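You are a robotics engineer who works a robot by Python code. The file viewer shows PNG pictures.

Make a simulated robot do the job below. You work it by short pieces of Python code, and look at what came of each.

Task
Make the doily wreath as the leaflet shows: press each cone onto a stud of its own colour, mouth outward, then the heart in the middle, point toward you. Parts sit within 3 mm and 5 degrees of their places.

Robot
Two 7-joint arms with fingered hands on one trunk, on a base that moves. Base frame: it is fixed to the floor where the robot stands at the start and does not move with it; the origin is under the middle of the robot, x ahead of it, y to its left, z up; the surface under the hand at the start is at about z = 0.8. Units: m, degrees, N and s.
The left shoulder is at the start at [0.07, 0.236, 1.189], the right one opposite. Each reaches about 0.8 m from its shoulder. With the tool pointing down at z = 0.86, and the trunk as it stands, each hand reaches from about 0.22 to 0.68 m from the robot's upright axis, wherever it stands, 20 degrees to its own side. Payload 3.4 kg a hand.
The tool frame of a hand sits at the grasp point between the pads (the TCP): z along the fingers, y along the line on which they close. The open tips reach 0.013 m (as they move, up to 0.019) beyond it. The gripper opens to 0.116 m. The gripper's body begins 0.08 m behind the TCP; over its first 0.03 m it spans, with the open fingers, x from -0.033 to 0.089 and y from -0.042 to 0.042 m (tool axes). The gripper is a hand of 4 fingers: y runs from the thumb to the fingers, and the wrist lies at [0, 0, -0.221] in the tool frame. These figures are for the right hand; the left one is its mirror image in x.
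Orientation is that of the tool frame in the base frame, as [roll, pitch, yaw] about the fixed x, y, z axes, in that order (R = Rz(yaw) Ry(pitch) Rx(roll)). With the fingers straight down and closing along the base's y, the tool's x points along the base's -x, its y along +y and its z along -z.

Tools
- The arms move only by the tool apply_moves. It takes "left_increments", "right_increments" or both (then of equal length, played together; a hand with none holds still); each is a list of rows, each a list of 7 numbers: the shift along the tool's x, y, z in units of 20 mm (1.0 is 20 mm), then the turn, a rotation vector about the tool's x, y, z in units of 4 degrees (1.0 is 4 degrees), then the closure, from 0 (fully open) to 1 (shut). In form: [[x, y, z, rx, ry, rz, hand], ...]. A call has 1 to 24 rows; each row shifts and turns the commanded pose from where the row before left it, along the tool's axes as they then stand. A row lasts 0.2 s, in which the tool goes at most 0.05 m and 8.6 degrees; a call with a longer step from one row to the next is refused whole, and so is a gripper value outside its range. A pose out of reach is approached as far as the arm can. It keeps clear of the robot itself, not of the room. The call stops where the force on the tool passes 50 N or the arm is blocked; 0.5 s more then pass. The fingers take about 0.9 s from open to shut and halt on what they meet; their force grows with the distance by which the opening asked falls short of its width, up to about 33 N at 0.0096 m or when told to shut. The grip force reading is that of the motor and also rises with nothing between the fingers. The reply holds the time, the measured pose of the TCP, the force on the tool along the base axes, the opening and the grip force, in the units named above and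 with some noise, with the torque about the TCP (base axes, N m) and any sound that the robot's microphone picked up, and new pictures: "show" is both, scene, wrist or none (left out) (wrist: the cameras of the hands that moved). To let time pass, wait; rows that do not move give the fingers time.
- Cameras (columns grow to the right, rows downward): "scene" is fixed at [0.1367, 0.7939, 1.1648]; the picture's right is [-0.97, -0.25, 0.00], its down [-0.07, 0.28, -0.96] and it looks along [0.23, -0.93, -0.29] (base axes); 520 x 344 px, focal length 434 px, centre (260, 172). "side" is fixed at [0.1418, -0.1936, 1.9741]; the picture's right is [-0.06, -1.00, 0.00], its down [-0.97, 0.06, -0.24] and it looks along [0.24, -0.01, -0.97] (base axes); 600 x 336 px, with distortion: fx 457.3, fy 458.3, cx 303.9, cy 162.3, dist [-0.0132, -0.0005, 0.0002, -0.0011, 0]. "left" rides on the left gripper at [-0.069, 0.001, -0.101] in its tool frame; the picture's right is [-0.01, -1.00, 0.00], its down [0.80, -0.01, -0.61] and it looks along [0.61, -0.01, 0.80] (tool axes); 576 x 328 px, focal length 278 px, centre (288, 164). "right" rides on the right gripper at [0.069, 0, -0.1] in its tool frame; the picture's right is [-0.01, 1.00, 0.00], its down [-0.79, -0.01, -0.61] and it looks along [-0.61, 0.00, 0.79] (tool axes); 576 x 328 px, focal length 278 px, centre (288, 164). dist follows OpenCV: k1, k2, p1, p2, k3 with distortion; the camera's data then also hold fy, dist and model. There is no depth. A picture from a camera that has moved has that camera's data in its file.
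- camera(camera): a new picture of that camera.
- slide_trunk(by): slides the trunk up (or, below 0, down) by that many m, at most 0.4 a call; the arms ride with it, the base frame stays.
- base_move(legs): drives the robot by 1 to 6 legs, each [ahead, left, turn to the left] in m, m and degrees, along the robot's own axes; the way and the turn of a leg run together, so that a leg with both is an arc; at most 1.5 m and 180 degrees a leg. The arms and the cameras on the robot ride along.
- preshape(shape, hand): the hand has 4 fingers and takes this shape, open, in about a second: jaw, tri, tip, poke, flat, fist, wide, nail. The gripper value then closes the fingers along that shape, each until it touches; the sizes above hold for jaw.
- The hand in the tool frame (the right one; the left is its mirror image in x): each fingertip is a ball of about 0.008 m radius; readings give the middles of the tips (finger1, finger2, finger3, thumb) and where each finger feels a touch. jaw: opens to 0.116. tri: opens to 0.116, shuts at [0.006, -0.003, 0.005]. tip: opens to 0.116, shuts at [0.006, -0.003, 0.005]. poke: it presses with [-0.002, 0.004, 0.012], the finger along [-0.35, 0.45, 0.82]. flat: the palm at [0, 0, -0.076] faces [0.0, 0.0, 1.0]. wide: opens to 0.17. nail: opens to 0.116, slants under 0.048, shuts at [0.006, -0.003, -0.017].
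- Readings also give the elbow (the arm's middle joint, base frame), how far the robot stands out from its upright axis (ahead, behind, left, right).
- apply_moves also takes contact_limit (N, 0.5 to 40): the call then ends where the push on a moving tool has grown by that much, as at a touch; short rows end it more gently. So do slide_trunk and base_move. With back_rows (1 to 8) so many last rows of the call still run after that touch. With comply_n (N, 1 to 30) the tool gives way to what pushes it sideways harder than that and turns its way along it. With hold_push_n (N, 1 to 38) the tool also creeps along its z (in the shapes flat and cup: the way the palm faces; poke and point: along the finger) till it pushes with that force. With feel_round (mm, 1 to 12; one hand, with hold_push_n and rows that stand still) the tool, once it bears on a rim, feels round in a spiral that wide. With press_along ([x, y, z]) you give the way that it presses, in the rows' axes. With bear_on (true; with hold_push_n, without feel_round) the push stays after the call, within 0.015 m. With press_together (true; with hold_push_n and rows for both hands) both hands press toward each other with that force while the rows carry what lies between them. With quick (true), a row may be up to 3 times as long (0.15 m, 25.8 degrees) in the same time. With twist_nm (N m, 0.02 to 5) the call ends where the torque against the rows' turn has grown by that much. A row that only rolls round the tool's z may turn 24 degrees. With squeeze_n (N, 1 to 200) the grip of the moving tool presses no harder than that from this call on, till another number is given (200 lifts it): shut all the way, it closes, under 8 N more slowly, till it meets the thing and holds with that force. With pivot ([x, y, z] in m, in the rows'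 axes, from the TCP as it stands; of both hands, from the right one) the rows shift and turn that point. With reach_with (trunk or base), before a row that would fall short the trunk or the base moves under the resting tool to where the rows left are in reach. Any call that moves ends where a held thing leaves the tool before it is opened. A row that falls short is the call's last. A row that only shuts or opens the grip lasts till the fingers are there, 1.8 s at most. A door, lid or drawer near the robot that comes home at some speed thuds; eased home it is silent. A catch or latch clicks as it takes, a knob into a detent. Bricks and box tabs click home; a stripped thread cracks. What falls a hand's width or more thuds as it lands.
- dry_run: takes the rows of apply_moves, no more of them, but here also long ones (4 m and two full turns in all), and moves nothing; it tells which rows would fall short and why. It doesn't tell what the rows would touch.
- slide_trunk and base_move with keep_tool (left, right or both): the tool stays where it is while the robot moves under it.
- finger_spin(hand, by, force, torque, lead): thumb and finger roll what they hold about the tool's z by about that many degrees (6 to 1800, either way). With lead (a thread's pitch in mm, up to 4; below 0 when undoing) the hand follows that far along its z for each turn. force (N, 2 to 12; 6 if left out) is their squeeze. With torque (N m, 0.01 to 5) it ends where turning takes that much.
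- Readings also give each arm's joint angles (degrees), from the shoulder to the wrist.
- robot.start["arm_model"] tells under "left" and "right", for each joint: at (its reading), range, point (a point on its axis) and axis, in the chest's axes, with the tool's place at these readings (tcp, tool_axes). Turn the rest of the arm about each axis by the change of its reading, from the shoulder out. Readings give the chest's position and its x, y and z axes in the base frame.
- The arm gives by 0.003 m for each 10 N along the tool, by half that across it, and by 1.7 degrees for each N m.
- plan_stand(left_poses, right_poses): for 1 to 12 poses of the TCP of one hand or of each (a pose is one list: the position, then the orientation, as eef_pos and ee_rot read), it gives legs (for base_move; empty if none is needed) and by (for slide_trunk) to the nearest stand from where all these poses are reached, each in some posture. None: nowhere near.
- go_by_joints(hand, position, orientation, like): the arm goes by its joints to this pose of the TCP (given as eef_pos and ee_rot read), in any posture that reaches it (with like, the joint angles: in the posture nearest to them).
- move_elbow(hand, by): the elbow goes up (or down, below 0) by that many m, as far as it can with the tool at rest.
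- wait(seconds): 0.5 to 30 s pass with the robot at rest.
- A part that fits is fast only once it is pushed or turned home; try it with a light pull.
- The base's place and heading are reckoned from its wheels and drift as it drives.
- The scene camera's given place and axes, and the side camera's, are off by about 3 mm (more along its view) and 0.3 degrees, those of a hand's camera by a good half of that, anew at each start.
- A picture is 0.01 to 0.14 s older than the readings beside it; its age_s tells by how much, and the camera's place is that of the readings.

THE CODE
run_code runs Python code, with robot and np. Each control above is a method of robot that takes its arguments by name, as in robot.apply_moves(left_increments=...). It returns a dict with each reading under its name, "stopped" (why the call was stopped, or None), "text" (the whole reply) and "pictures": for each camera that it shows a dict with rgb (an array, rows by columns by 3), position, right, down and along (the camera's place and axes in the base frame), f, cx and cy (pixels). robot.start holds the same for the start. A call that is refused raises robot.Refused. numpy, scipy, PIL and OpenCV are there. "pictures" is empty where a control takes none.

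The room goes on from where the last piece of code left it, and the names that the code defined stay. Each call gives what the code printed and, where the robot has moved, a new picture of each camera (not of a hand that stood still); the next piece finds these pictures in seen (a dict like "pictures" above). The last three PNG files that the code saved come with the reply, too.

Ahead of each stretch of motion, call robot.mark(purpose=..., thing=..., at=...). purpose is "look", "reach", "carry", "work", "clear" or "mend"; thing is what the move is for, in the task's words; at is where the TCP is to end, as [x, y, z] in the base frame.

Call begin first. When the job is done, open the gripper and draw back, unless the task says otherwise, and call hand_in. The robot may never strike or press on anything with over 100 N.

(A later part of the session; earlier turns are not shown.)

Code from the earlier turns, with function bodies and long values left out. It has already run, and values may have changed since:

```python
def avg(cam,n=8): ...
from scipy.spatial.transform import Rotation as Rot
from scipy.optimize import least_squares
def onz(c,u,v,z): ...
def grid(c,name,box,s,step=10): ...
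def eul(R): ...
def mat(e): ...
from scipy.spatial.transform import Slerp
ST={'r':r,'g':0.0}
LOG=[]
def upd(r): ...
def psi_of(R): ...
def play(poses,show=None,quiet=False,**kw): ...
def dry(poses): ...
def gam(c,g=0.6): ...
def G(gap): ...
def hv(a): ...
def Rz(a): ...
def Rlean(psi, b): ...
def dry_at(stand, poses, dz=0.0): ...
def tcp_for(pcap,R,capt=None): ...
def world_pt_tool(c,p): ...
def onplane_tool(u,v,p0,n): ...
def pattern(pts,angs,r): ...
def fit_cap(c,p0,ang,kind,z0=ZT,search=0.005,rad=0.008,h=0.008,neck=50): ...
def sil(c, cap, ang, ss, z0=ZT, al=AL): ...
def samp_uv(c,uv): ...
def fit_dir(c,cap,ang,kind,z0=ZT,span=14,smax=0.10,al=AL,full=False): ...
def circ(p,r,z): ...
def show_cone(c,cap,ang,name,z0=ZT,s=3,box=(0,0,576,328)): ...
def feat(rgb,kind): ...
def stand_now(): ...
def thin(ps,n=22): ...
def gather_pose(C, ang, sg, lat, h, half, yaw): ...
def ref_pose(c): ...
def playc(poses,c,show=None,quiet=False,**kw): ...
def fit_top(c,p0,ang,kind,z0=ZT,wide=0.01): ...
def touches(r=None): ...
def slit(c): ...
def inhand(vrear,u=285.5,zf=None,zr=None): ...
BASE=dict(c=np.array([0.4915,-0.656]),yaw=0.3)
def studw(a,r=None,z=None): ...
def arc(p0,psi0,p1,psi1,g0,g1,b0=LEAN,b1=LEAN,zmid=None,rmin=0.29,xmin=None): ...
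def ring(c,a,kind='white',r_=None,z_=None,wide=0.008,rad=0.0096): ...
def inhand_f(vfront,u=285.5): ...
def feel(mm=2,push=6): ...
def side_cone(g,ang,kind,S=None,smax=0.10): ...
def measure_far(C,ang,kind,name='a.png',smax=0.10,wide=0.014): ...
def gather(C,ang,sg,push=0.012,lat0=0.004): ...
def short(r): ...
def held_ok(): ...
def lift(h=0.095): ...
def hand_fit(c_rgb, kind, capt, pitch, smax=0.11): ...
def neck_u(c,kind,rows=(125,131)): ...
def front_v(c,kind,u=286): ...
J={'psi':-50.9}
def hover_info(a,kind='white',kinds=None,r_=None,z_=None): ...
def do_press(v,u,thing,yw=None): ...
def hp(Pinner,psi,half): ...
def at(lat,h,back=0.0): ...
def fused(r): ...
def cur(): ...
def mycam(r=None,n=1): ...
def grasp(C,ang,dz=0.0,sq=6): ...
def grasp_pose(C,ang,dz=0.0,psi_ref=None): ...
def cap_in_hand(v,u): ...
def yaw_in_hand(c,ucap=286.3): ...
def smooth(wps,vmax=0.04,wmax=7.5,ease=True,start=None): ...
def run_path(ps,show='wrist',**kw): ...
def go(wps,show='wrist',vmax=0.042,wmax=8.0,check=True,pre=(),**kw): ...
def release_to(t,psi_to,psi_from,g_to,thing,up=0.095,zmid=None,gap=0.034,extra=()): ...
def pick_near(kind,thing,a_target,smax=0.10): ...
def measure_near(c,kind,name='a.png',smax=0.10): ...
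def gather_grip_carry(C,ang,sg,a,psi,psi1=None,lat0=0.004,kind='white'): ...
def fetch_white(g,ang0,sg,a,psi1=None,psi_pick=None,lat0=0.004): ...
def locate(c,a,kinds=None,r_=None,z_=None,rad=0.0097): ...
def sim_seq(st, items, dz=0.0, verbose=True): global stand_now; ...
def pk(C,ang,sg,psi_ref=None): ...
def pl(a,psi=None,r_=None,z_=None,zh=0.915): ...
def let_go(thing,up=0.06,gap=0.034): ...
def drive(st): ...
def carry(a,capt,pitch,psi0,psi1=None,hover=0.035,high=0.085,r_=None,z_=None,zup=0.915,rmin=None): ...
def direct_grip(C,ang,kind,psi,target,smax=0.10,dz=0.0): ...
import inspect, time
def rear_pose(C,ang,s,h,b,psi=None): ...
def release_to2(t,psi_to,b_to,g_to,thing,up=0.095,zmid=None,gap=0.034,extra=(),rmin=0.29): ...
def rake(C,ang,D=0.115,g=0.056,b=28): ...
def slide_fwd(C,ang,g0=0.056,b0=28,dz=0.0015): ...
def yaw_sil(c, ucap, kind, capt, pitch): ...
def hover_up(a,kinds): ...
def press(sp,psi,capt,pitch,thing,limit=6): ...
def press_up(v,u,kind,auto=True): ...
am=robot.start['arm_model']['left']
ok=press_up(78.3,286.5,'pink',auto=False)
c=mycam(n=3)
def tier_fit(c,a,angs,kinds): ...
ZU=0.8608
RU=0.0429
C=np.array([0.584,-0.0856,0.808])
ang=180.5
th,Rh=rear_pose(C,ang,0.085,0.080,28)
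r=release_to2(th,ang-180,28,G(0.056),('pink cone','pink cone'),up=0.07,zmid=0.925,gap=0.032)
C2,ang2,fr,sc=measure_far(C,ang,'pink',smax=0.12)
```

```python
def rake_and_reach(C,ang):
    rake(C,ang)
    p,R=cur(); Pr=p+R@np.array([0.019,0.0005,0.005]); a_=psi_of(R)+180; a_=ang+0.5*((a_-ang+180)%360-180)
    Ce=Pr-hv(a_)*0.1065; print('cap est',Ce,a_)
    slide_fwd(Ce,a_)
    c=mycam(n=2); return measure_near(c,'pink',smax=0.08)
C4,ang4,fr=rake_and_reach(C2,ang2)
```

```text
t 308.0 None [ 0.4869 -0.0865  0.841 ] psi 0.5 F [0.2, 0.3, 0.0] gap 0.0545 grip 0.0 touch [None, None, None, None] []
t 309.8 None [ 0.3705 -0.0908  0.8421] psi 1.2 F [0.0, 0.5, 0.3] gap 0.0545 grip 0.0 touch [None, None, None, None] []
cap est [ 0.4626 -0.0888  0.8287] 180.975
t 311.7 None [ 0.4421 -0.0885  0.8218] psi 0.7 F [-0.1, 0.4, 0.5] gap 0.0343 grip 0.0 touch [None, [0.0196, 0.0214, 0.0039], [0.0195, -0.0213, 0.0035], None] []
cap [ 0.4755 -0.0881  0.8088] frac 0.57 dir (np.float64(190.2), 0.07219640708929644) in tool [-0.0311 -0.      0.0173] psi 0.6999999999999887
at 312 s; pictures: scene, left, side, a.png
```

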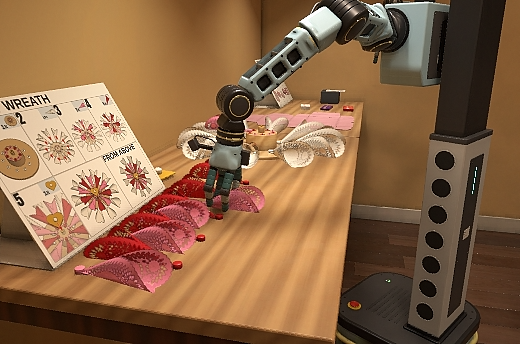

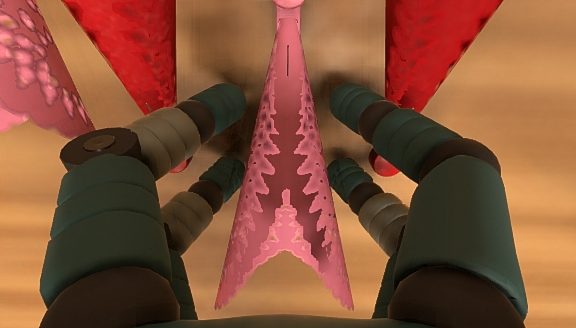

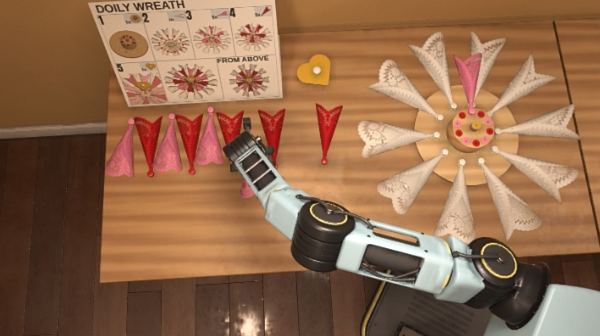

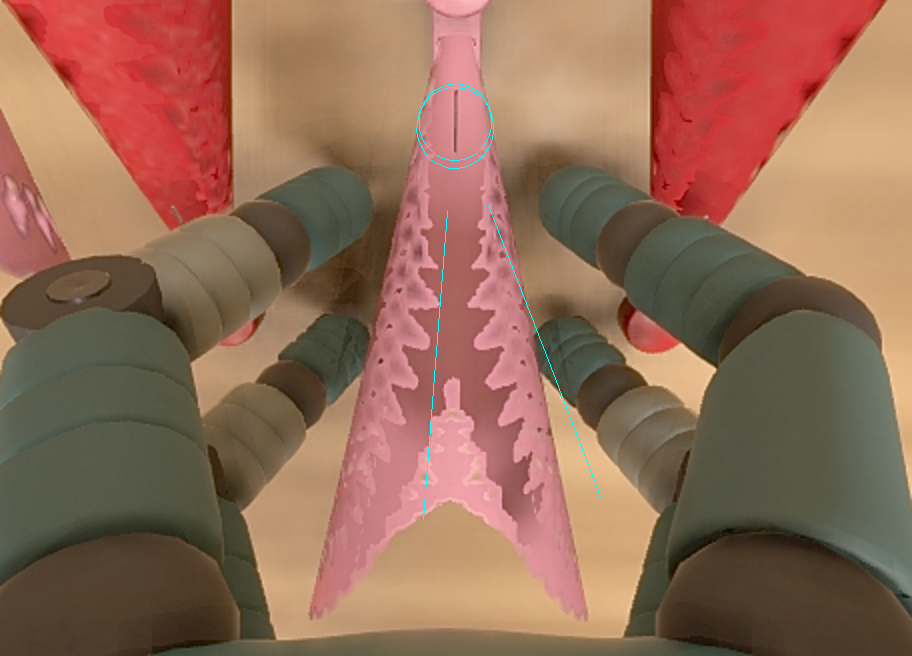

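```python
c=mycam(n=2); grid(gam(c),'c.png',(250,0,330,90),9,5)
print(onz(c,289,8.5,0.8088)) if True else 0
print(ST['r']['text'])
S=avg('side',4); grid(S,'a.png',(200,90,310,210),8,10)
```

```text
[ 0.4959 -0.0882  0.8088]
time: 311.7
left_eef_pos: [0.4421, -0.0885, 0.8218]
left_ee_rot: [-179.9, 8.9, -179.3]
left_contact_force: [-0.1, 0.4, 0.5]
left_ft_torque: [0.02, -0.01, 0.01]
left_finger_gap: 0.0343
left_grip_force: 0.0
left_shape: tip
left_fingertips: [[-0.019, 0.0234, 0.0039], [0.0188, 0.0277, 0.0052], [0.0192, -0.0273, 0.0054], [-0.0192, -0.0251, 0.0046]]
left_touch: [-, [0.0196, 0.0214, 0.0039], [0.0195, -0.0213, 0.0035], -]
left_joint angles: [63.6, 110.9, -116.1, 64.7, -46.3, 43.9, -124.6]
left_elbow: [0.2082, -0.2376, 1.2192]
right_eef_pos: [0.0709, -1.1428, 1.0929]
right_ee_rot: [180.0, -0.1, 149.0]
right_contact_force: [-0.4, -0.1, 0.1]
right_ft_torque: [-0.01, 0.03, -0.01]
right_finger_gap: 0.116
right_grip_force: 0.1
right_shape: jaw
right_fingertips: [[0.0188, 0.0658, 0.005], [-0.019, 0.0661, 0.0051], [-0.0191, -0.0654, 0.0052], [0.0191, -0.0662, 0.006]]
right_joint angles: [58.7, 84.3, -33.7, 124.2, -77.7, 112.3, 130.8]
right_elbow: [-0.209, -1.1634, 1.1891]
left joints allow a turn about the tool's z of: [50.0, -330.0]
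trunk travel left (down, up): [-0.702, 0.238]
robot x, y, heading: [-0.05, -0.6656, -31.0]
stands out: [0.399, 0.263, 0.812, 0.573]
chest position: [-0.0482, -0.6678, 1.1954]
chest axes: [[0.8573, -0.5149, -0.0009], [0.5149, 0.8573, -0.0008], [0.0012, 0.0002, 1.0]]
at 312 s; pictures: c.png, a.png
```

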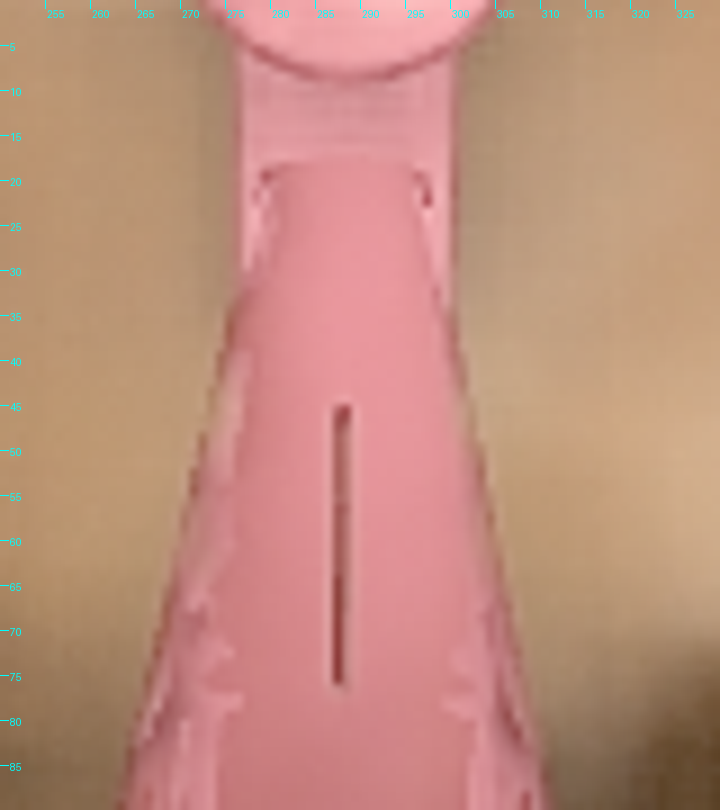

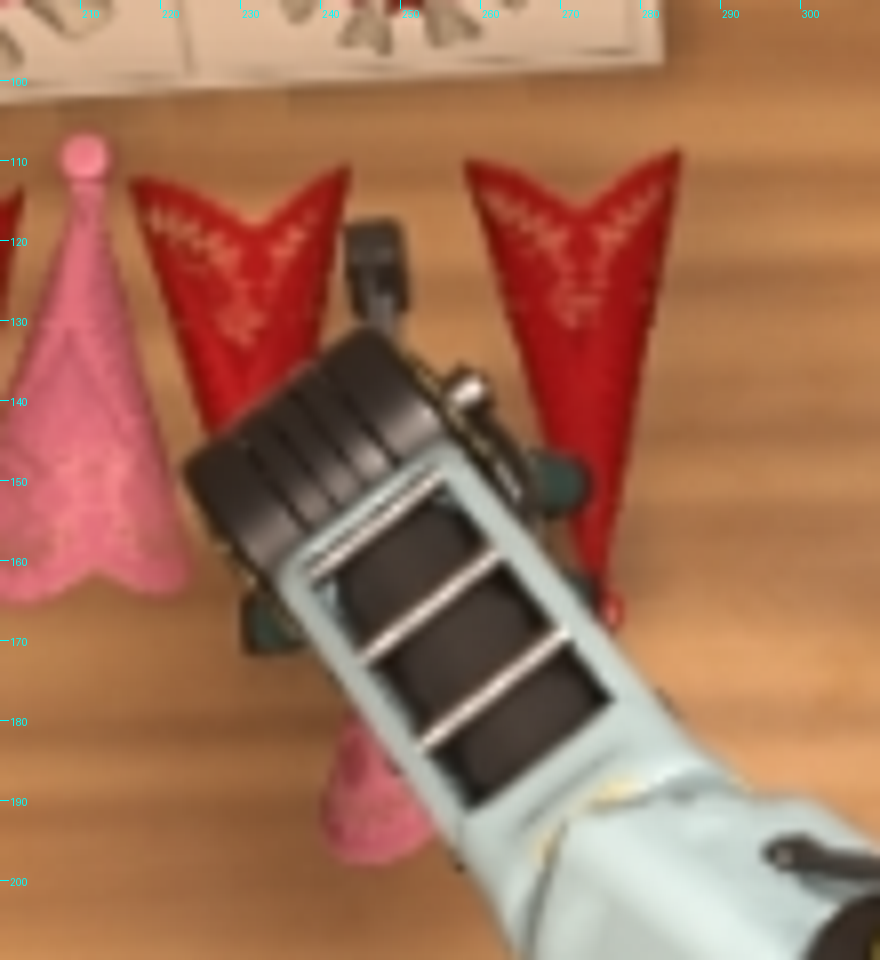

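```python
p,R=cur(); u=hv(180.7)
robot.mark(purpose='mend',thing='pink cone',at=list(map(float,p+u*0.043)))
g=ST['g']
r=play([(p+u*d,R,g) for d in (0.008,0.024,0.038,0.043)],quiet=True); short(r)
p,R=cur(); Ce=np.array([0.504,-0.0882,0.808])+u*0.043
t,Rg,psi=grasp_pose(Ce,180.7,dz=0.0012); t=t+u*0.001
robot.mark(purpose='reach',thing='pink cone',at=list(map(float,t)))
ps=[(p,R,G(0.047))]+[(p+(t-p)*x,Rg,G(gg)) for x,gg in ((0.2,0.047),(0.55,0.047),(0.88,0.046),(1.0,0.042))]
r=play(ps,quiet=True,show='wrist'); short(r)
c=mycam(n=2); C4,ang4,fr=measure_near(c,'pink',smax=0.08)
```

```text
t 313.1 None [ 0.3999 -0.0889  0.8205] psi 0.8 F [0.6, -0.7, -0.1] gap 0.0342 grip 0.0 touch [None, [0.0189, 0.0198, 0.0019], [0.019, -0.0208, 0.0036], None] []
t 315.1 None [ 0.4397 -0.0901  0.8228] psi 0.8 F [-0.4, -0.7, 0.1] gap 0.0409 grip 0.0 touch [None, None, None, None] []
cap [ 0.4601 -0.0887  0.8088] frac 1.00 dir (np.float64(180.3), 0.4788924792302699) in tool [-0.0181  0.0011  0.0164] psi 0.8000000000000081
at 315 s; pictures: scene, left, side, a.png
```

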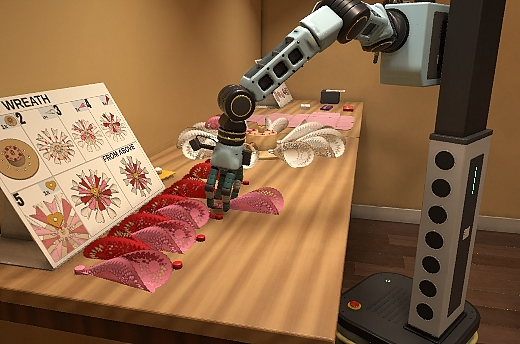

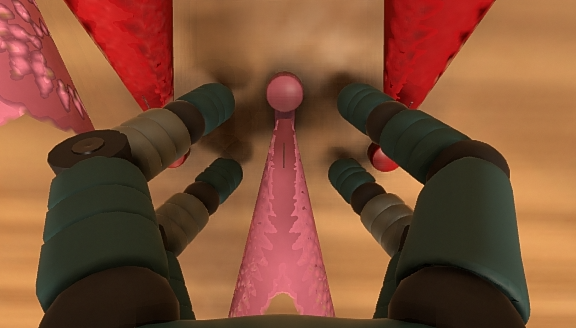

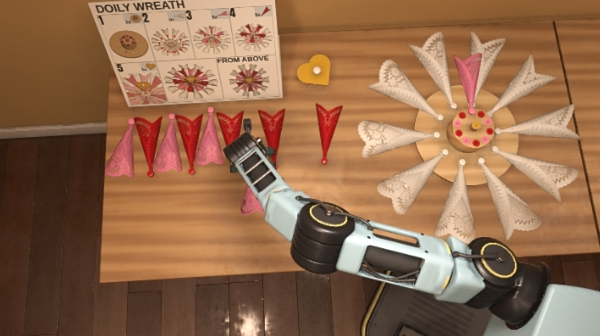

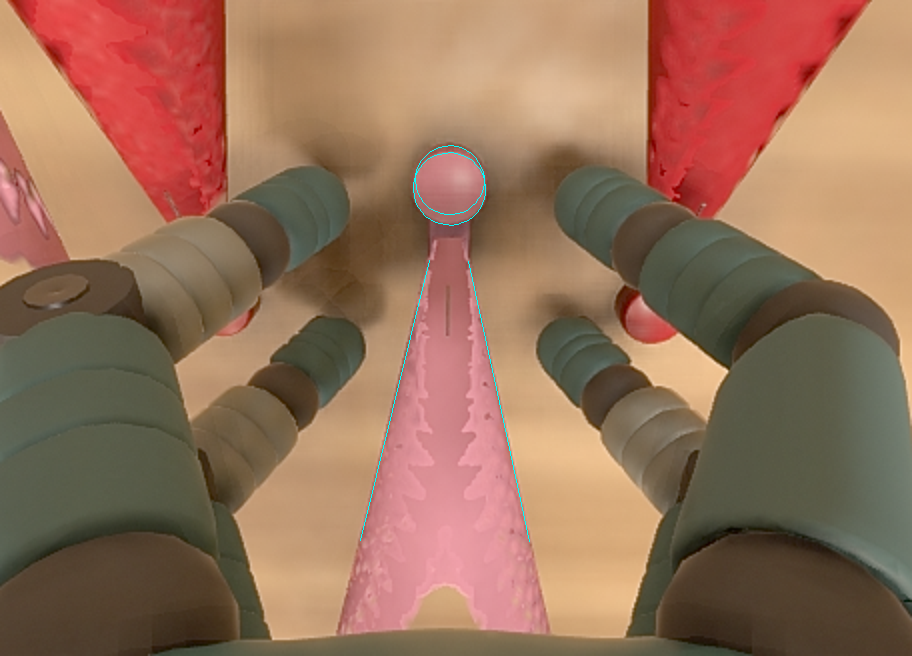

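```python
def pick_carry(kind,a,psi1,kinds,smax=0.08,rmin=None):
    tgt=tcp_for(studw(a,RU,ZU),Rlean(psi1,7.7),np.array([-0.0156,0,0.0218]))
    psi=pick_near(kind,kind+' cone',tgt,smax=smax); psi=J['psi']+((psi-J['psi']+180)%360-180); J['psi']=psi
    to_hover(a,psi1,kinds,rmin)
def to_hover(a,psi1,kinds,rmin=None):
    capt,pit=cap_in_hand(77.5,286.3); J['psi0']=psi1
    r=carry(a,capt,pit,J['psi'],psi1=psi1-1.0,hover=0.035,high=0.075,r_=RU,z_=ZU,zup=0.95,rmin=rmin); J['psi']=psi1-1.0
    print(r['left_joint angles']); hover_up(a,kinds)
    Rp=Rlean(psi1,7.7); print(dry([(tcp_for(J['sp']+[0,0,h],Rp,capt),Rp,1.0) for h in (0.02,0.01,0.003,-0.004)]).split('\n')[0])
pick_carry('pink',288,108,['red','pink','red'])
```

```text
cap [ 0.4601 -0.0887  0.8088] frac 1.00 dir (np.float64(180.3), 0.47809793985590376) in tool [-0.0181  0.0011  0.0164] psi 0.8000000000000081
adjust [-0.0232  0.7842  2.447 ] -0.5
t 318.1 None [ 0.4399 -0.0893  0.8193] psi 0.4 F [-0.3, 0.0, 1.3] gap 0.0039 grip 4.0 touch [None, [0.0207, 0.0126, 0.0044], [0.02, -0.0072, 0.0036], None] []
  fused [ 0.4399 -0.0893  0.8189] aim [ 0.4401 -0.0893  0.8197]
t 319.1 stopped in row 3 (left hand): the held thing left the tool; the commanded pose is now the measured one [ 0.4388 -0.0894  0.8233] psi 0.4 F [-0.3, -0.1, -0.4] gap 0.0021 grip 4.5 touch [None, [0.02, 0.0118, 0.0035], [0.0204, -0.0083, 0.0034], None] []
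25 rows t 326.1 None [ 0.5065 -0.7179  0.9161] psi 106.8 F [-0.5, 1.0, -0.1] gap 0.0028 grip 3.3 touch [None, [0.0199, 0.0123, 0.0046], [0.0201, -0.0084, 0.0042], None] []
[-64.7, 146.5, 41.9, 87.8, -64.9, 67.3, 86.3]
   ring 252 (array([ 0.4741, -0.6981,  0.8608]), 0.69, 0.23)
   ring 288 (array([ 0.5006, -0.6978,  0.8608]), 0.67, 0.06)
   ring 324 (array([ 0.5221, -0.682 ,  0.8608]), 0.74, 0.24)
   pattern [ 0.487  -0.6571  0.45  ] [0. 0.]
left hand would fall short: row 2, 3 (row 2: joint 1, 2 at its end (1 is at the shoulder); short by 0.011 m and 0.0 degrees; another posture of the arm reaches the last pose; with reach_with the robot looks for a place from which the rows are in reach)
at 326 s; pictures: scene, left, side, c.png, a.png
```

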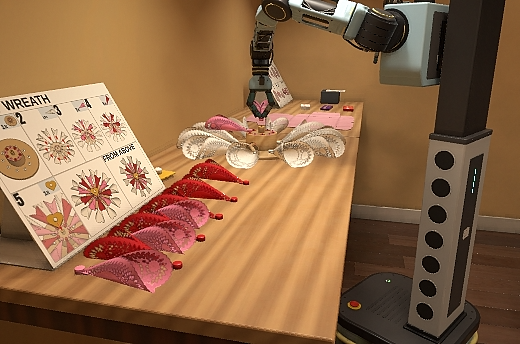

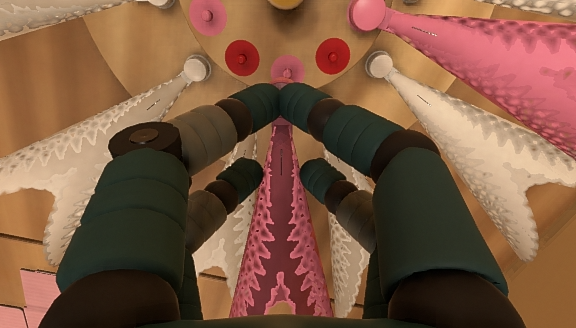

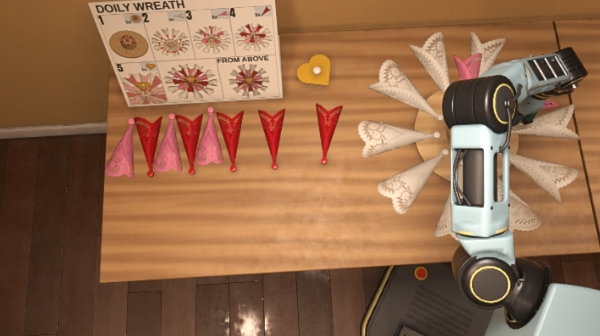

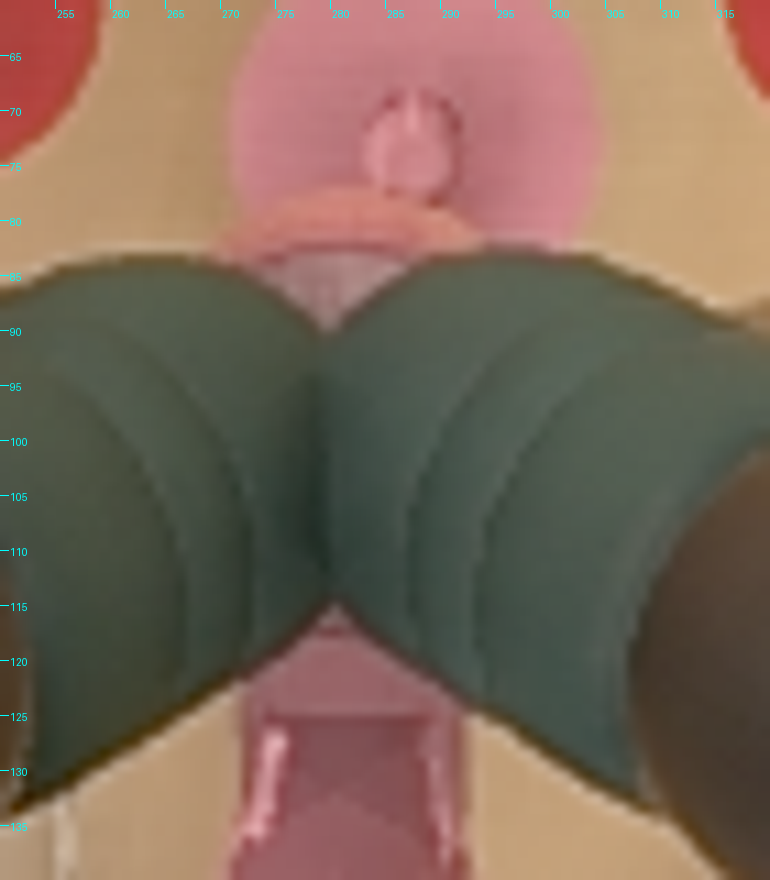

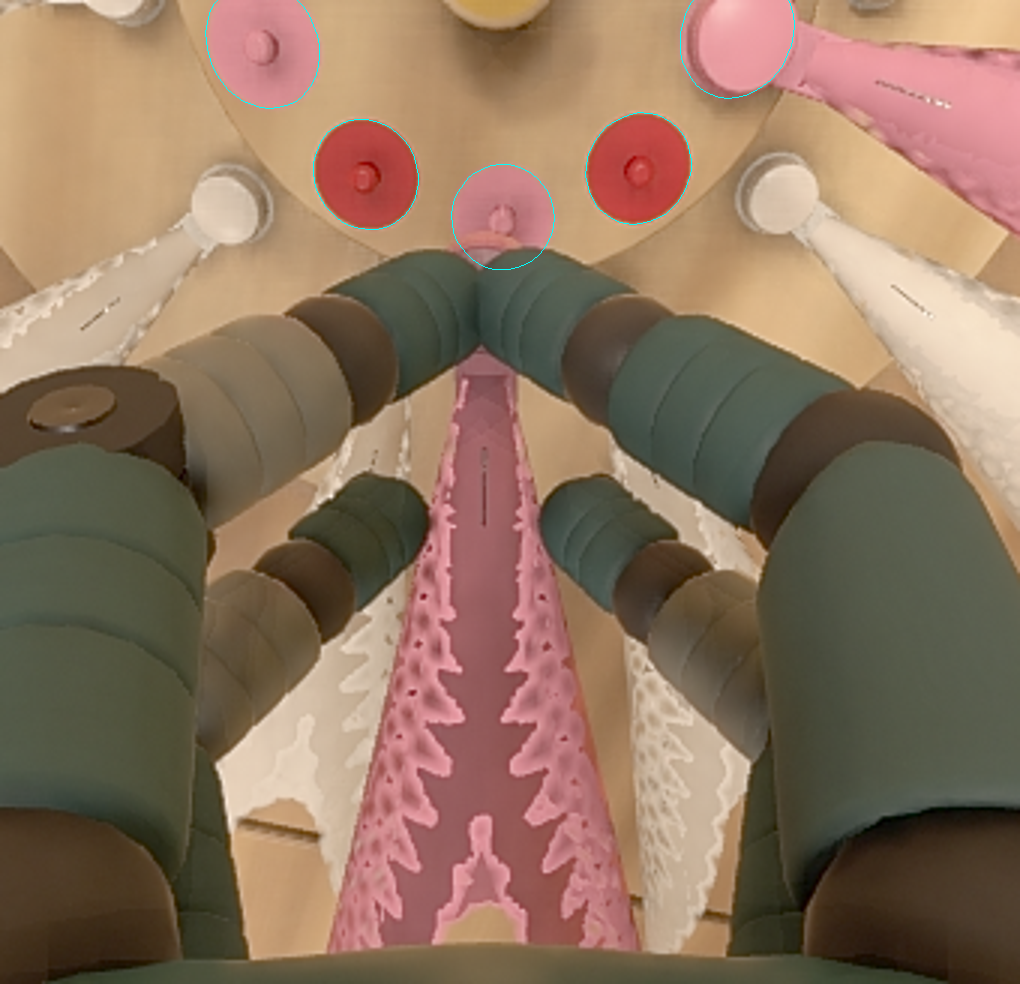

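```python
capt,pit=cap_in_hand(76.7,281.6); yw,sc=yaw_sil(J['c'],281.6,'pink',capt,pit); print(capt,yw,sc)
Rp=Rlean(108+0.45-yw,7.7); ps=[(tcp_for(J['sp']+[0,0,h],Rp,capt),Rp) for h in (0.026,0.02,0.011,0.006,0.003,-0.003)]
for dz in (-0.02,-0.03,-0.04,-0.05,-0.06): print(dz,dry_at(tuple(ST['r']['robot x, y, heading']),ps,dz)[:150])
```

```text
[-0.0157  0.0026  0.0212] 0.19999999999953388 0.3914572230103199
-0.02 left hand would fall short: row 6 (row 6: joint 1, 2 at its end (1 is at the shoulder); short by 0.006 m and 0.0 degrees; another posture of the arm r
-0.03 every row is in reach
-0.04 every row is in reach
-0.05 every row is in reach
-0.06 every row is in reach
at 326 s; pictures: scene, side
```

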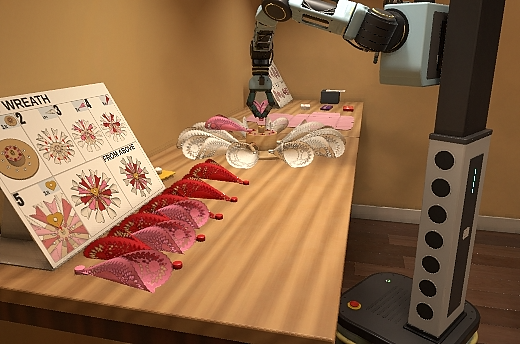

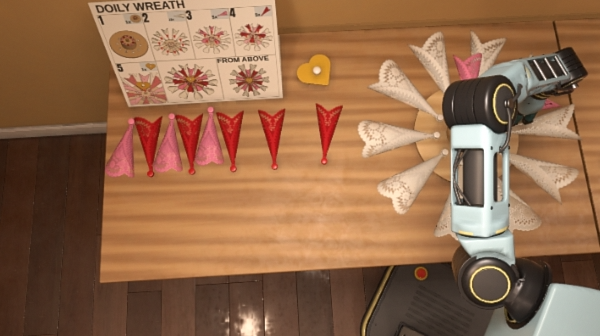

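```python
src=inspect.getsource(locate).replace("f['rms']<0.2","f['rms']<0.3"); exec(src)
robot.mark(purpose='carry',thing='pink cone',at=list(map(float,cur()[0])))
r=upd(robot.slide_trunk(by=-0.045,keep_tool='left')); LOG.append(r); short(r); print(r['left_joint angles'],r['chest position'])
hover_up(288,['red','pink','red'])
ok=press_up(76.7,281.6,'pink',auto=False); print(ok)
```

```text
t 327.4 None [ 0.5086 -0.7186  0.917 ] psi 106.9 F [0.5, -0.2, -0.2] gap 0.0028 grip 3.6 touch [None, [0.0198, 0.0118, 0.0043], [0.0201, -0.0081, 0.0045], None] []
[-59.5, 145.0, 43.5, 88.8, -63.0, 72.8, 85.5] [-0.0476, -0.6697, 1.1493]
   ring 252 (array([ 0.4754, -0.699 ,  0.8608]), 0.99, 0.26)
   ring 288 (array([ 0.5018, -0.6988,  0.8608]), 0.68, 0.09)
   ring 324 (array([ 0.5231, -0.683 ,  0.8608]), 0.89, 0.26)
   pattern [ 0.4882 -0.6581  0.5896] [ 0.07  0.03 -0.02 -0.03 -0.05  0.  ]
capt [-0.0157  0.0026  0.0212] 7.7 yaw 0.19999999999953388 0.3923656282895393
t 330.6 stopped in row 12 (left hand): the force on the tool changed by as much as was asked; the commanded pose now lies on the row's line, as far along as the tool got [ 0.5099 -0.7131  0.8822] psi 108.1 F [0.8, 0.7, 1.5] gap 0.0024 grip 6.4 touch [None, [0.0197, 0.013, 0.0038], [0.0203, -0.0078, 0.0039], [-0.0151, -0.0007, 0.0094]] ['heard: snap']
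   cap-stud mm [-0.162   2.4402  2.9333]
True
at 331 s; pictures: scene, right, left, side, c.png, a.png
```

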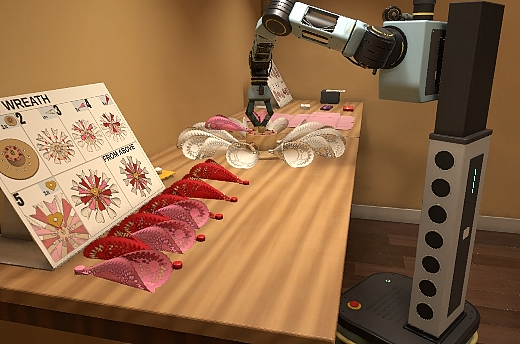

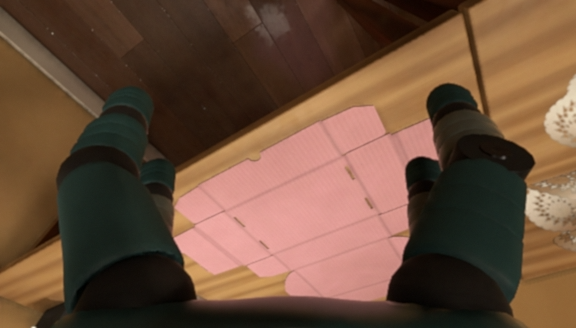

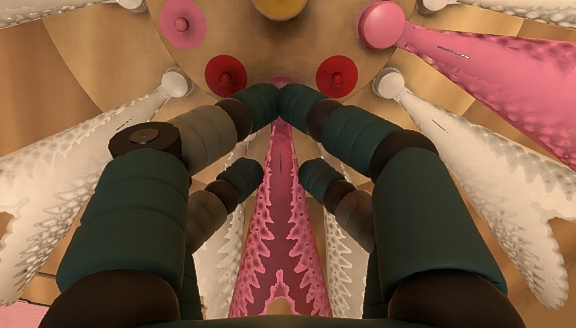

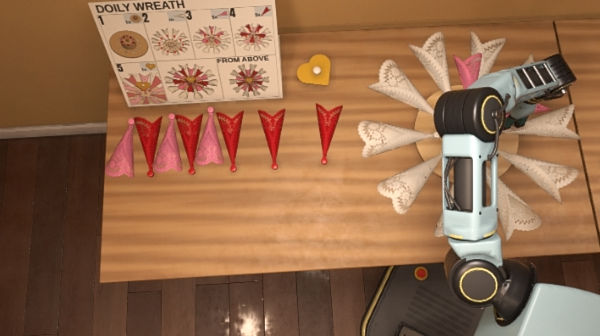

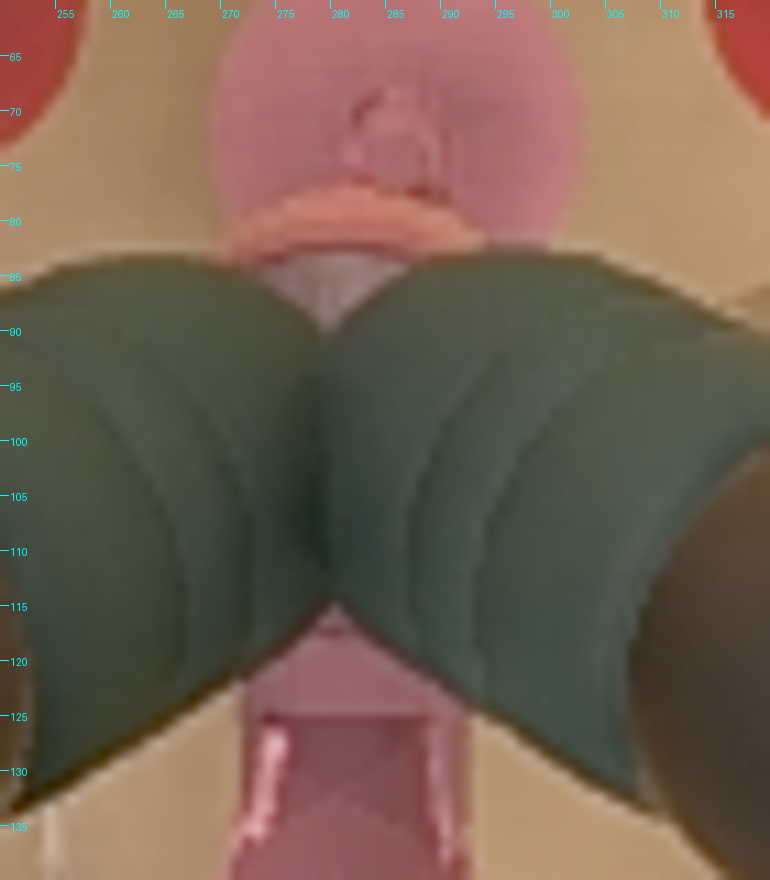

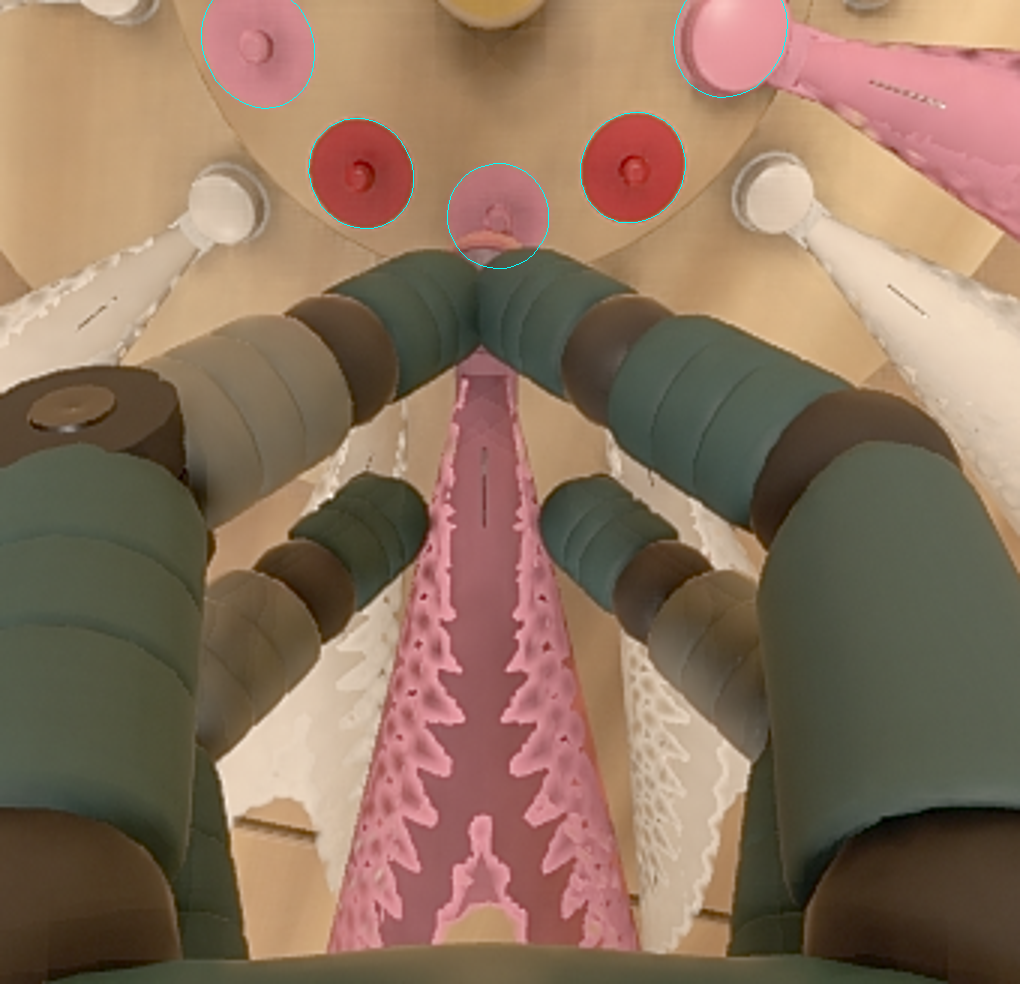

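```python
for r_ in LOG[::1]:
    try:
        if r_['time']>150: print(r_['time'],r_['robot x, y, heading'][2],round(r_['chest position'][2],3),np.round(r_['left_eef_pos'],2),round(psi_of(mat(r_['left_ee_rot']))),np.round(r_['left_joint angles']).astype(int),round(r_['left_elbow'][2],2))
    except Exception as e: pass
```

```text
150.5 -15.0 1.185 [ 0.49 -0.56  0.89] -89 [  76   34  -87  102 -102   80  -96] 1.13
153.9 -31.0 1.23 [ 0.37 -0.85  0.93] -105 [  76   34  -87  102 -102   80  -96] 1.17
158.8 -31.0 1.225 [ 0.41 -0.4   0.92] 34 [  63  119  -90  134 -107   63   -4] 1.27
162.9 -31.0 1.227 [0.22 0.   0.89] 172 [  80  134 -120   61  -71   67   35] 1.24
166.5 -31.0 1.226 [ 0.21 -0.03  0.82] 166 [  87  133 -132   66  -75   57   36] 1.22
168.8 -31.0 1.226 [ 0.21 -0.03  0.82] 167 [  86  134 -132   68  -75   56   38] 1.22
172.2 -31.0 1.224 [ 0.38 -0.32  0.91] 134 [ 49 124 -84 124 -90  62  77] 1.31
175.6 -31.0 1.223 [ 0.49 -0.76  0.86] 89 [  62   34  -74   80 -114   93   74] 1.12
178.7 -31.0 1.223 [ 0.49 -0.76  0.83] 89 [  60   33  -76   77 -117   89   73] 1.11
180.9 -31.0 1.223 [ 0.49 -0.76  0.86] 89 [  62   34  -74   81 -115   92   74] 1.11
186.4 -31.0 1.229 [ 0.36 -0.06  0.89] 7 [  75  130 -114   75  -64   50 -118] 1.26
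189.9 -31.0 1.233 [ 0.37 -0.09  0.82] 14 [  80  123 -128   75  -65   39 -106] 1.24
192.8 -31.0 1.233 [ 0.37 -0.1   0.82] 12 [  79  124 -128   78  -66   38 -107] 1.24
194.2 -31.0 1.233 [ 0.37 -0.1   0.83] 12 [  78  125 -126   78  -66   38 -106] 1.24
199.7 -31.0 1.232 [ 0.55 -0.57  0.86] -125 [  65   69  -84   86  -90   70 -169] 1.18
203.0 -31.0 1.232 [ 0.55 -0.58  0.83] -125 [  62   66  -86   83  -91   66 -169] 1.17
205.0 -31.0 1.232 [ 0.55 -0.58  0.86] -125 [  64   69  -84   87  -91   69 -168] 1.18
209.6 -31.0 1.23 [ 0.39 -0.35  0.91] 20 [  64  129  -97  134 -106   55  -29] 1.29
214.1 -31.0 1.233 [ 0.21 -0.13  0.89] 172 [  43  138 -117  103  -56   39   52] 1.36
217.6 -31.0 1.233 [ 0.21 -0.15  0.82] 166 [  44  125 -125  102  -62   26   56] 1.32
219.7 -31.0 1.233 [ 0.21 -0.15  0.82] 166 [  44  125 -125  102  -62   25   56] 1.32
222.9 -31.0 1.232 [ 0.41 -0.39  0.91] 149 [ 16 118 -55 121 -80  55 100] 1.34
226.5 -31.0 1.232 [ 0.55 -0.74  0.86] 128 [  55   26  -53   60 -126   97   93] 1.1
229.2 -31.0 1.232 [ 0.55 -0.74  0.83] 127 [  53   25  -55   57 -126   93   90] 1.09
231.8 -31.0 1.232 [ 0.55 -0.73  0.86] 127 [  54   28  -54   62 -125   97   92] 1.1
235.8 -31.0 1.234 [ 0.37 -0.19  0.89] 7 [  49  133 -105  107  -68   31  -93] 1.34
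240.2 -31.0 1.233 [ 0.37 -0.21  0.82] 14 [  39  118 -108  105  -80   16  -66] 1.31
242.0 -31.0 1.233 [ 0.37 -0.22  0.82] 13 [  38  118 -107  106  -81   16  -65] 1.31
245.2 -31.0 1.233 [ 0.46 -0.43  0.91] 81 [ 21 105 -48 119 -97  66  45] 1.29
247.8 -31.0 1.233 [ 0.57 -0.66  0.91] 152 [  52   38  -43   70 -122  105  110] 1.11
249.4 -31.0 1.232 [ 0.58 -0.69  0.86] 163 [  53   31  -45   56 -125   97  116] 1.1
252.1 -31.0 1.233 [ 0.58 -0.69  0.83] 163 [  52   28  -46   49 -126   91  114] 1.09
254.7 -31.0 1.233 [ 0.59 -0.69  0.86] 163 [  53   30  -46   54 -125   96  115] 1.1
258.7 -31.0 1.232 [ 0.2  -0.31  0.86] 179 [  15  131 -101  138 -105   16  129] 1.38
262.0 -31.0 1.232 [ 0.21 -0.31  0.82] 179 [  23  121 -106  131 -117   19  140] 1.34
266.6 -31.0 1.235 [ 0.59 -0.63  0.86] -163 [  43   41  -35   66 -122   96  146] 1.09
269.8 -31.0 1.234 [ 0.58 -0.63  0.83] -162 [  41   39  -36   62 -123   91  145] 1.08
271.6 -31.0 1.234 [ 0.58 -0.63  0.86] -162 [  42   42  -36   67 -121   95  148] 1.09
274.9 -31.0 1.234 [ 0.55 -0.41  0.92] 99 [  32   80  -43   93 -111   94   51] 1.19
278.3 -31.0 1.233 [ 0.51 -0.2   0.9 ] -1 [  50  119 -100   94  -62   18 -101] 1.3
279.8 -31.0 1.233 [ 0.49 -0.19  0.84] 0 [  58  115 -114   92  -58   10 -106] 1.27
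281.7 -31.0 1.233 [ 0.37 -0.2   0.84] 1 [  63  132 -127  108  -63    3 -114] 1.29
283.2 -31.0 1.234 [ 0.44 -0.2   0.82] 0 [  43  111 -103   89  -60   26  -99] 1.28
285.8 -31.0 1.234 [ 0.44 -0.19  0.82] 1 [  43  110 -103   88  -59   27  -99] 1.28
289.4 -31.0 1.234 [ 0.49 -0.39  0.95] 75 [  0 124 -37 115 -76  49  26] 1.38
293.0 -31.0 1.233 [ 0.55 -0.66  0.92] -180 [-65 143  28  79 -48  58 136] 1.31
294.6 -31.0 1.236 [ 0.55 -0.66  0.89] 178 [-67 146  24  78 -44  54 132] 1.3
295.9 -31.0 1.197 [ 0.55 -0.66  0.89] 178 [-60 145  23  81 -43  57 132] 1.29
298.1 -31.0 1.195 [ 0.55 -0.66  0.88] 179 [-63 144  25  80 -46  57 134] 1.28
300.6 -31.0 1.195 [ 0.55 -0.66  0.91] 179 [-59 142  28  82 -48  61 136] 1.29
306.0 -31.0 1.195 [ 0.52 -0.09  0.9 ] 0 [  72  118 -108   68  -48   39 -128] 1.22
308.0 -31.0 1.195 [ 0.49 -0.09  0.84] 1 [  79  119 -121   70  -44   31 -134] 1.2
309.8 -31.0 1.196 [ 0.37 -0.09  0.84] 1 [  77  139 -122   87  -46   28 -141] 1.22
311.7 -31.0 1.195 [ 0.44 -0.09  0.82] 1 [  64  111 -116   65  -46   44 -125] 1.22
313.1 -31.0 1.195 [ 0.4  -0.09  0.82] 1 [  62  118 -117   74  -47   40 -126] 1.23
315.1 -31.0 1.195 [ 0.44 -0.09  0.82] 1 [  63  112 -115   66  -46   43 -124] 1.22
318.1 -31.0 1.195 [ 0.44 -0.09  0.82] 0 [  63  111 -116   66  -46   43 -125] 1.22
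319.1 -31.0 1.195 [ 0.44 -0.09  0.82] 0 [  62  112 -115   66  -47   43 -124] 1.22
322.4 -31.0 1.196 [ 0.47 -0.35  0.95] 44 [ 15 134 -53 120 -71  44 -16] 1.37
326.1 -31.0 1.195 [ 0.51 -0.72  0.92] 107 [-65 146  42  88 -65  67  86] 1.28
327.4 -31.0 1.149 [ 0.51 -0.72  0.92] 107 [-60 145  44  89 -63  73  86] 1.25
330.6 -31.0 1.149 [ 0.51 -0.71  0.88] 108 [-63 146  42  88 -64  69  87] 1.24
at 331 s; pictures: none, as the robot has not moved
```

```python
RNG=np.array(am['range']); Q0=np.array(am['at'])
_ax=np.array([np.array(a)/np.linalg.norm(a) for a in am['axis']]); _pt=np.array(am['point']); _tcp=np.array(am['tcp']); _ta=np.array(am['tool_axes']).T
def rodr(a,t):
    K=np.array([[0,-a[2],a[1]],[a[2],0,-a[0]],[-a[1],a[0],0]]); return np.eye(3)+np.sin(t)*K+(1-np.cos(t))*K@K
def fkj(q):
    R=np.eye(3); t=np.zeros(3); pts=np.zeros((7,3)); axs=np.zeros((7,3)); d=np.radians(q-Q0)
    for i in range(7):
        pts[i]=R@_pt[i]+t; axs[i]=R@_ax[i]; Ri=rodr(_ax[i],d[i]); t=R@(_pt[i]-Ri@_pt[i])+t; R=R@Ri
    P=R@_tcp+t; Jm=np.vstack([np.cross(axs,P-pts).T,axs.T]); return P,R@_ta,Jm,pts
def rvec(M):
    v=np.array([M[2,1]-M[1,2],M[0,2]-M[2,0],M[1,0]-M[0,1]])/2; s=np.linalg.norm(v); c=(np.trace(M)-1)/2
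    return v if s<1e-9 else v/s*np.arctan2(s,c)
def ik_step(q,P,R,k,qp,iters=3,W=np.ones(7)):
    for it in range(iters):
        p,Q,Jm,_=fkj(q); e=np.r_[P-p,rvec(R@Q.T)]
        Wm=W.copy()
        for tr in range(3):
            Jw=Jm*Wm; A=Jw.T@np.linalg.inv(Jm@Jw.T+1e-6*np.eye(6))
            z=(k/iters)*np.radians(qp-q)*Wm; dq=np.degrees(A@e+z-A@(Jm@z))
            bad=((q+dq<RNG[:,0])|(q+dq>RNG[:,1]))&(Wm>0.01)
            if not bad.any(): break
            Wm[bad]=1e-4
        m=np.abs(dq).max(); dq=dq*min(1,25/m) if m>0 else dq
        q=np.clip(q+dq,RNG[:,0],RNG[:,1])
    p,Q,_,_=fkj(q); return q,np.linalg.norm(P-p)
def chest_of(r):
    h=r['robot x, y, heading'][2]; return np.array(r['chest position']),Rz(h)
def emu(q,poses,ch,k,qp,W=np.ones(7)):
    out=[]; c0,A=ch; q=np.array(q,float)
    for P,R in poses:
        q,e=ik_step(q,A.T@(P-c0),A.T@R,k,qp,W=W); out.append((q,e))
    return out
TR=[]
for a,b in zip(LOG[:-1],LOG[1:]):
    try:
        if a['time']<20 or abs(a['robot x, y, heading'][2]-b['robot x, y, heading'][2])>0.5 or abs(a['chest position'][2]-b['chest position'][2])>0.012: continue
        qa,qb=np.array(a['left_joint angles']),np.array(b['left_joint angles'])
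        pa,Ra,_,_=fkj(qa); pb,Rb,_,_=fkj(qb)
        ang=np.degrees(np.linalg.norm(rvec(Rb@Ra.T)))
        if np.abs(qa-qb).max()<8 or ang>150: continue
        n=max(3,int((b['time']-a['time']-0.5)/0.25)); n=min(n,16); sl=Slerp([0,1],Rot.from_matrix([Ra,Rb]))
        TR.append((a['time'],qa,qb,[(pa+(pb-pa)*x,sl(x).as_matrix()) for x in np.arange(1,n+1)/n]))
    except Exception as e: pass
print(len(TR))
I3=(np.zeros(3),np.eye(3)); MID=RNG.mean(1)
for name,qp in (('start',Q0),('mid',MID)):
    for k in (0,0.03,0.1,0.3):
        es=[np.abs(emu(qa,ps,I3,k,qp)[-1][0]-qb).max() for t,qa,qb,ps in TR]
        print(name,k,np.round(np.percentile(es,[25,50,75,90,100]),1))
```

```text
55
start 0 [ 0.8  2.7  5.9 14.7 27.8]
start 0.03 [ 2.5  5.4  8.2 19.2 46.7]
start 0.1 [  8.1  11.8  22.5  46.3 125.5]
start 0.3 [ 10.9  18.4  34.2  57.5 141.1]
mid 0 [ 0.8  2.7  5.9 14.7 27.8]
mid 0.03 [ 3.1  8.8 17.7 25.9 78.3]
mid 0.1 [ 8.8 19.8 43.3 53.6 83.4]
mid 0.3 [ 13.3  34.5  62.2  81.2 144.5]
at 331 s; pictures: none, as the robot has not moved
```

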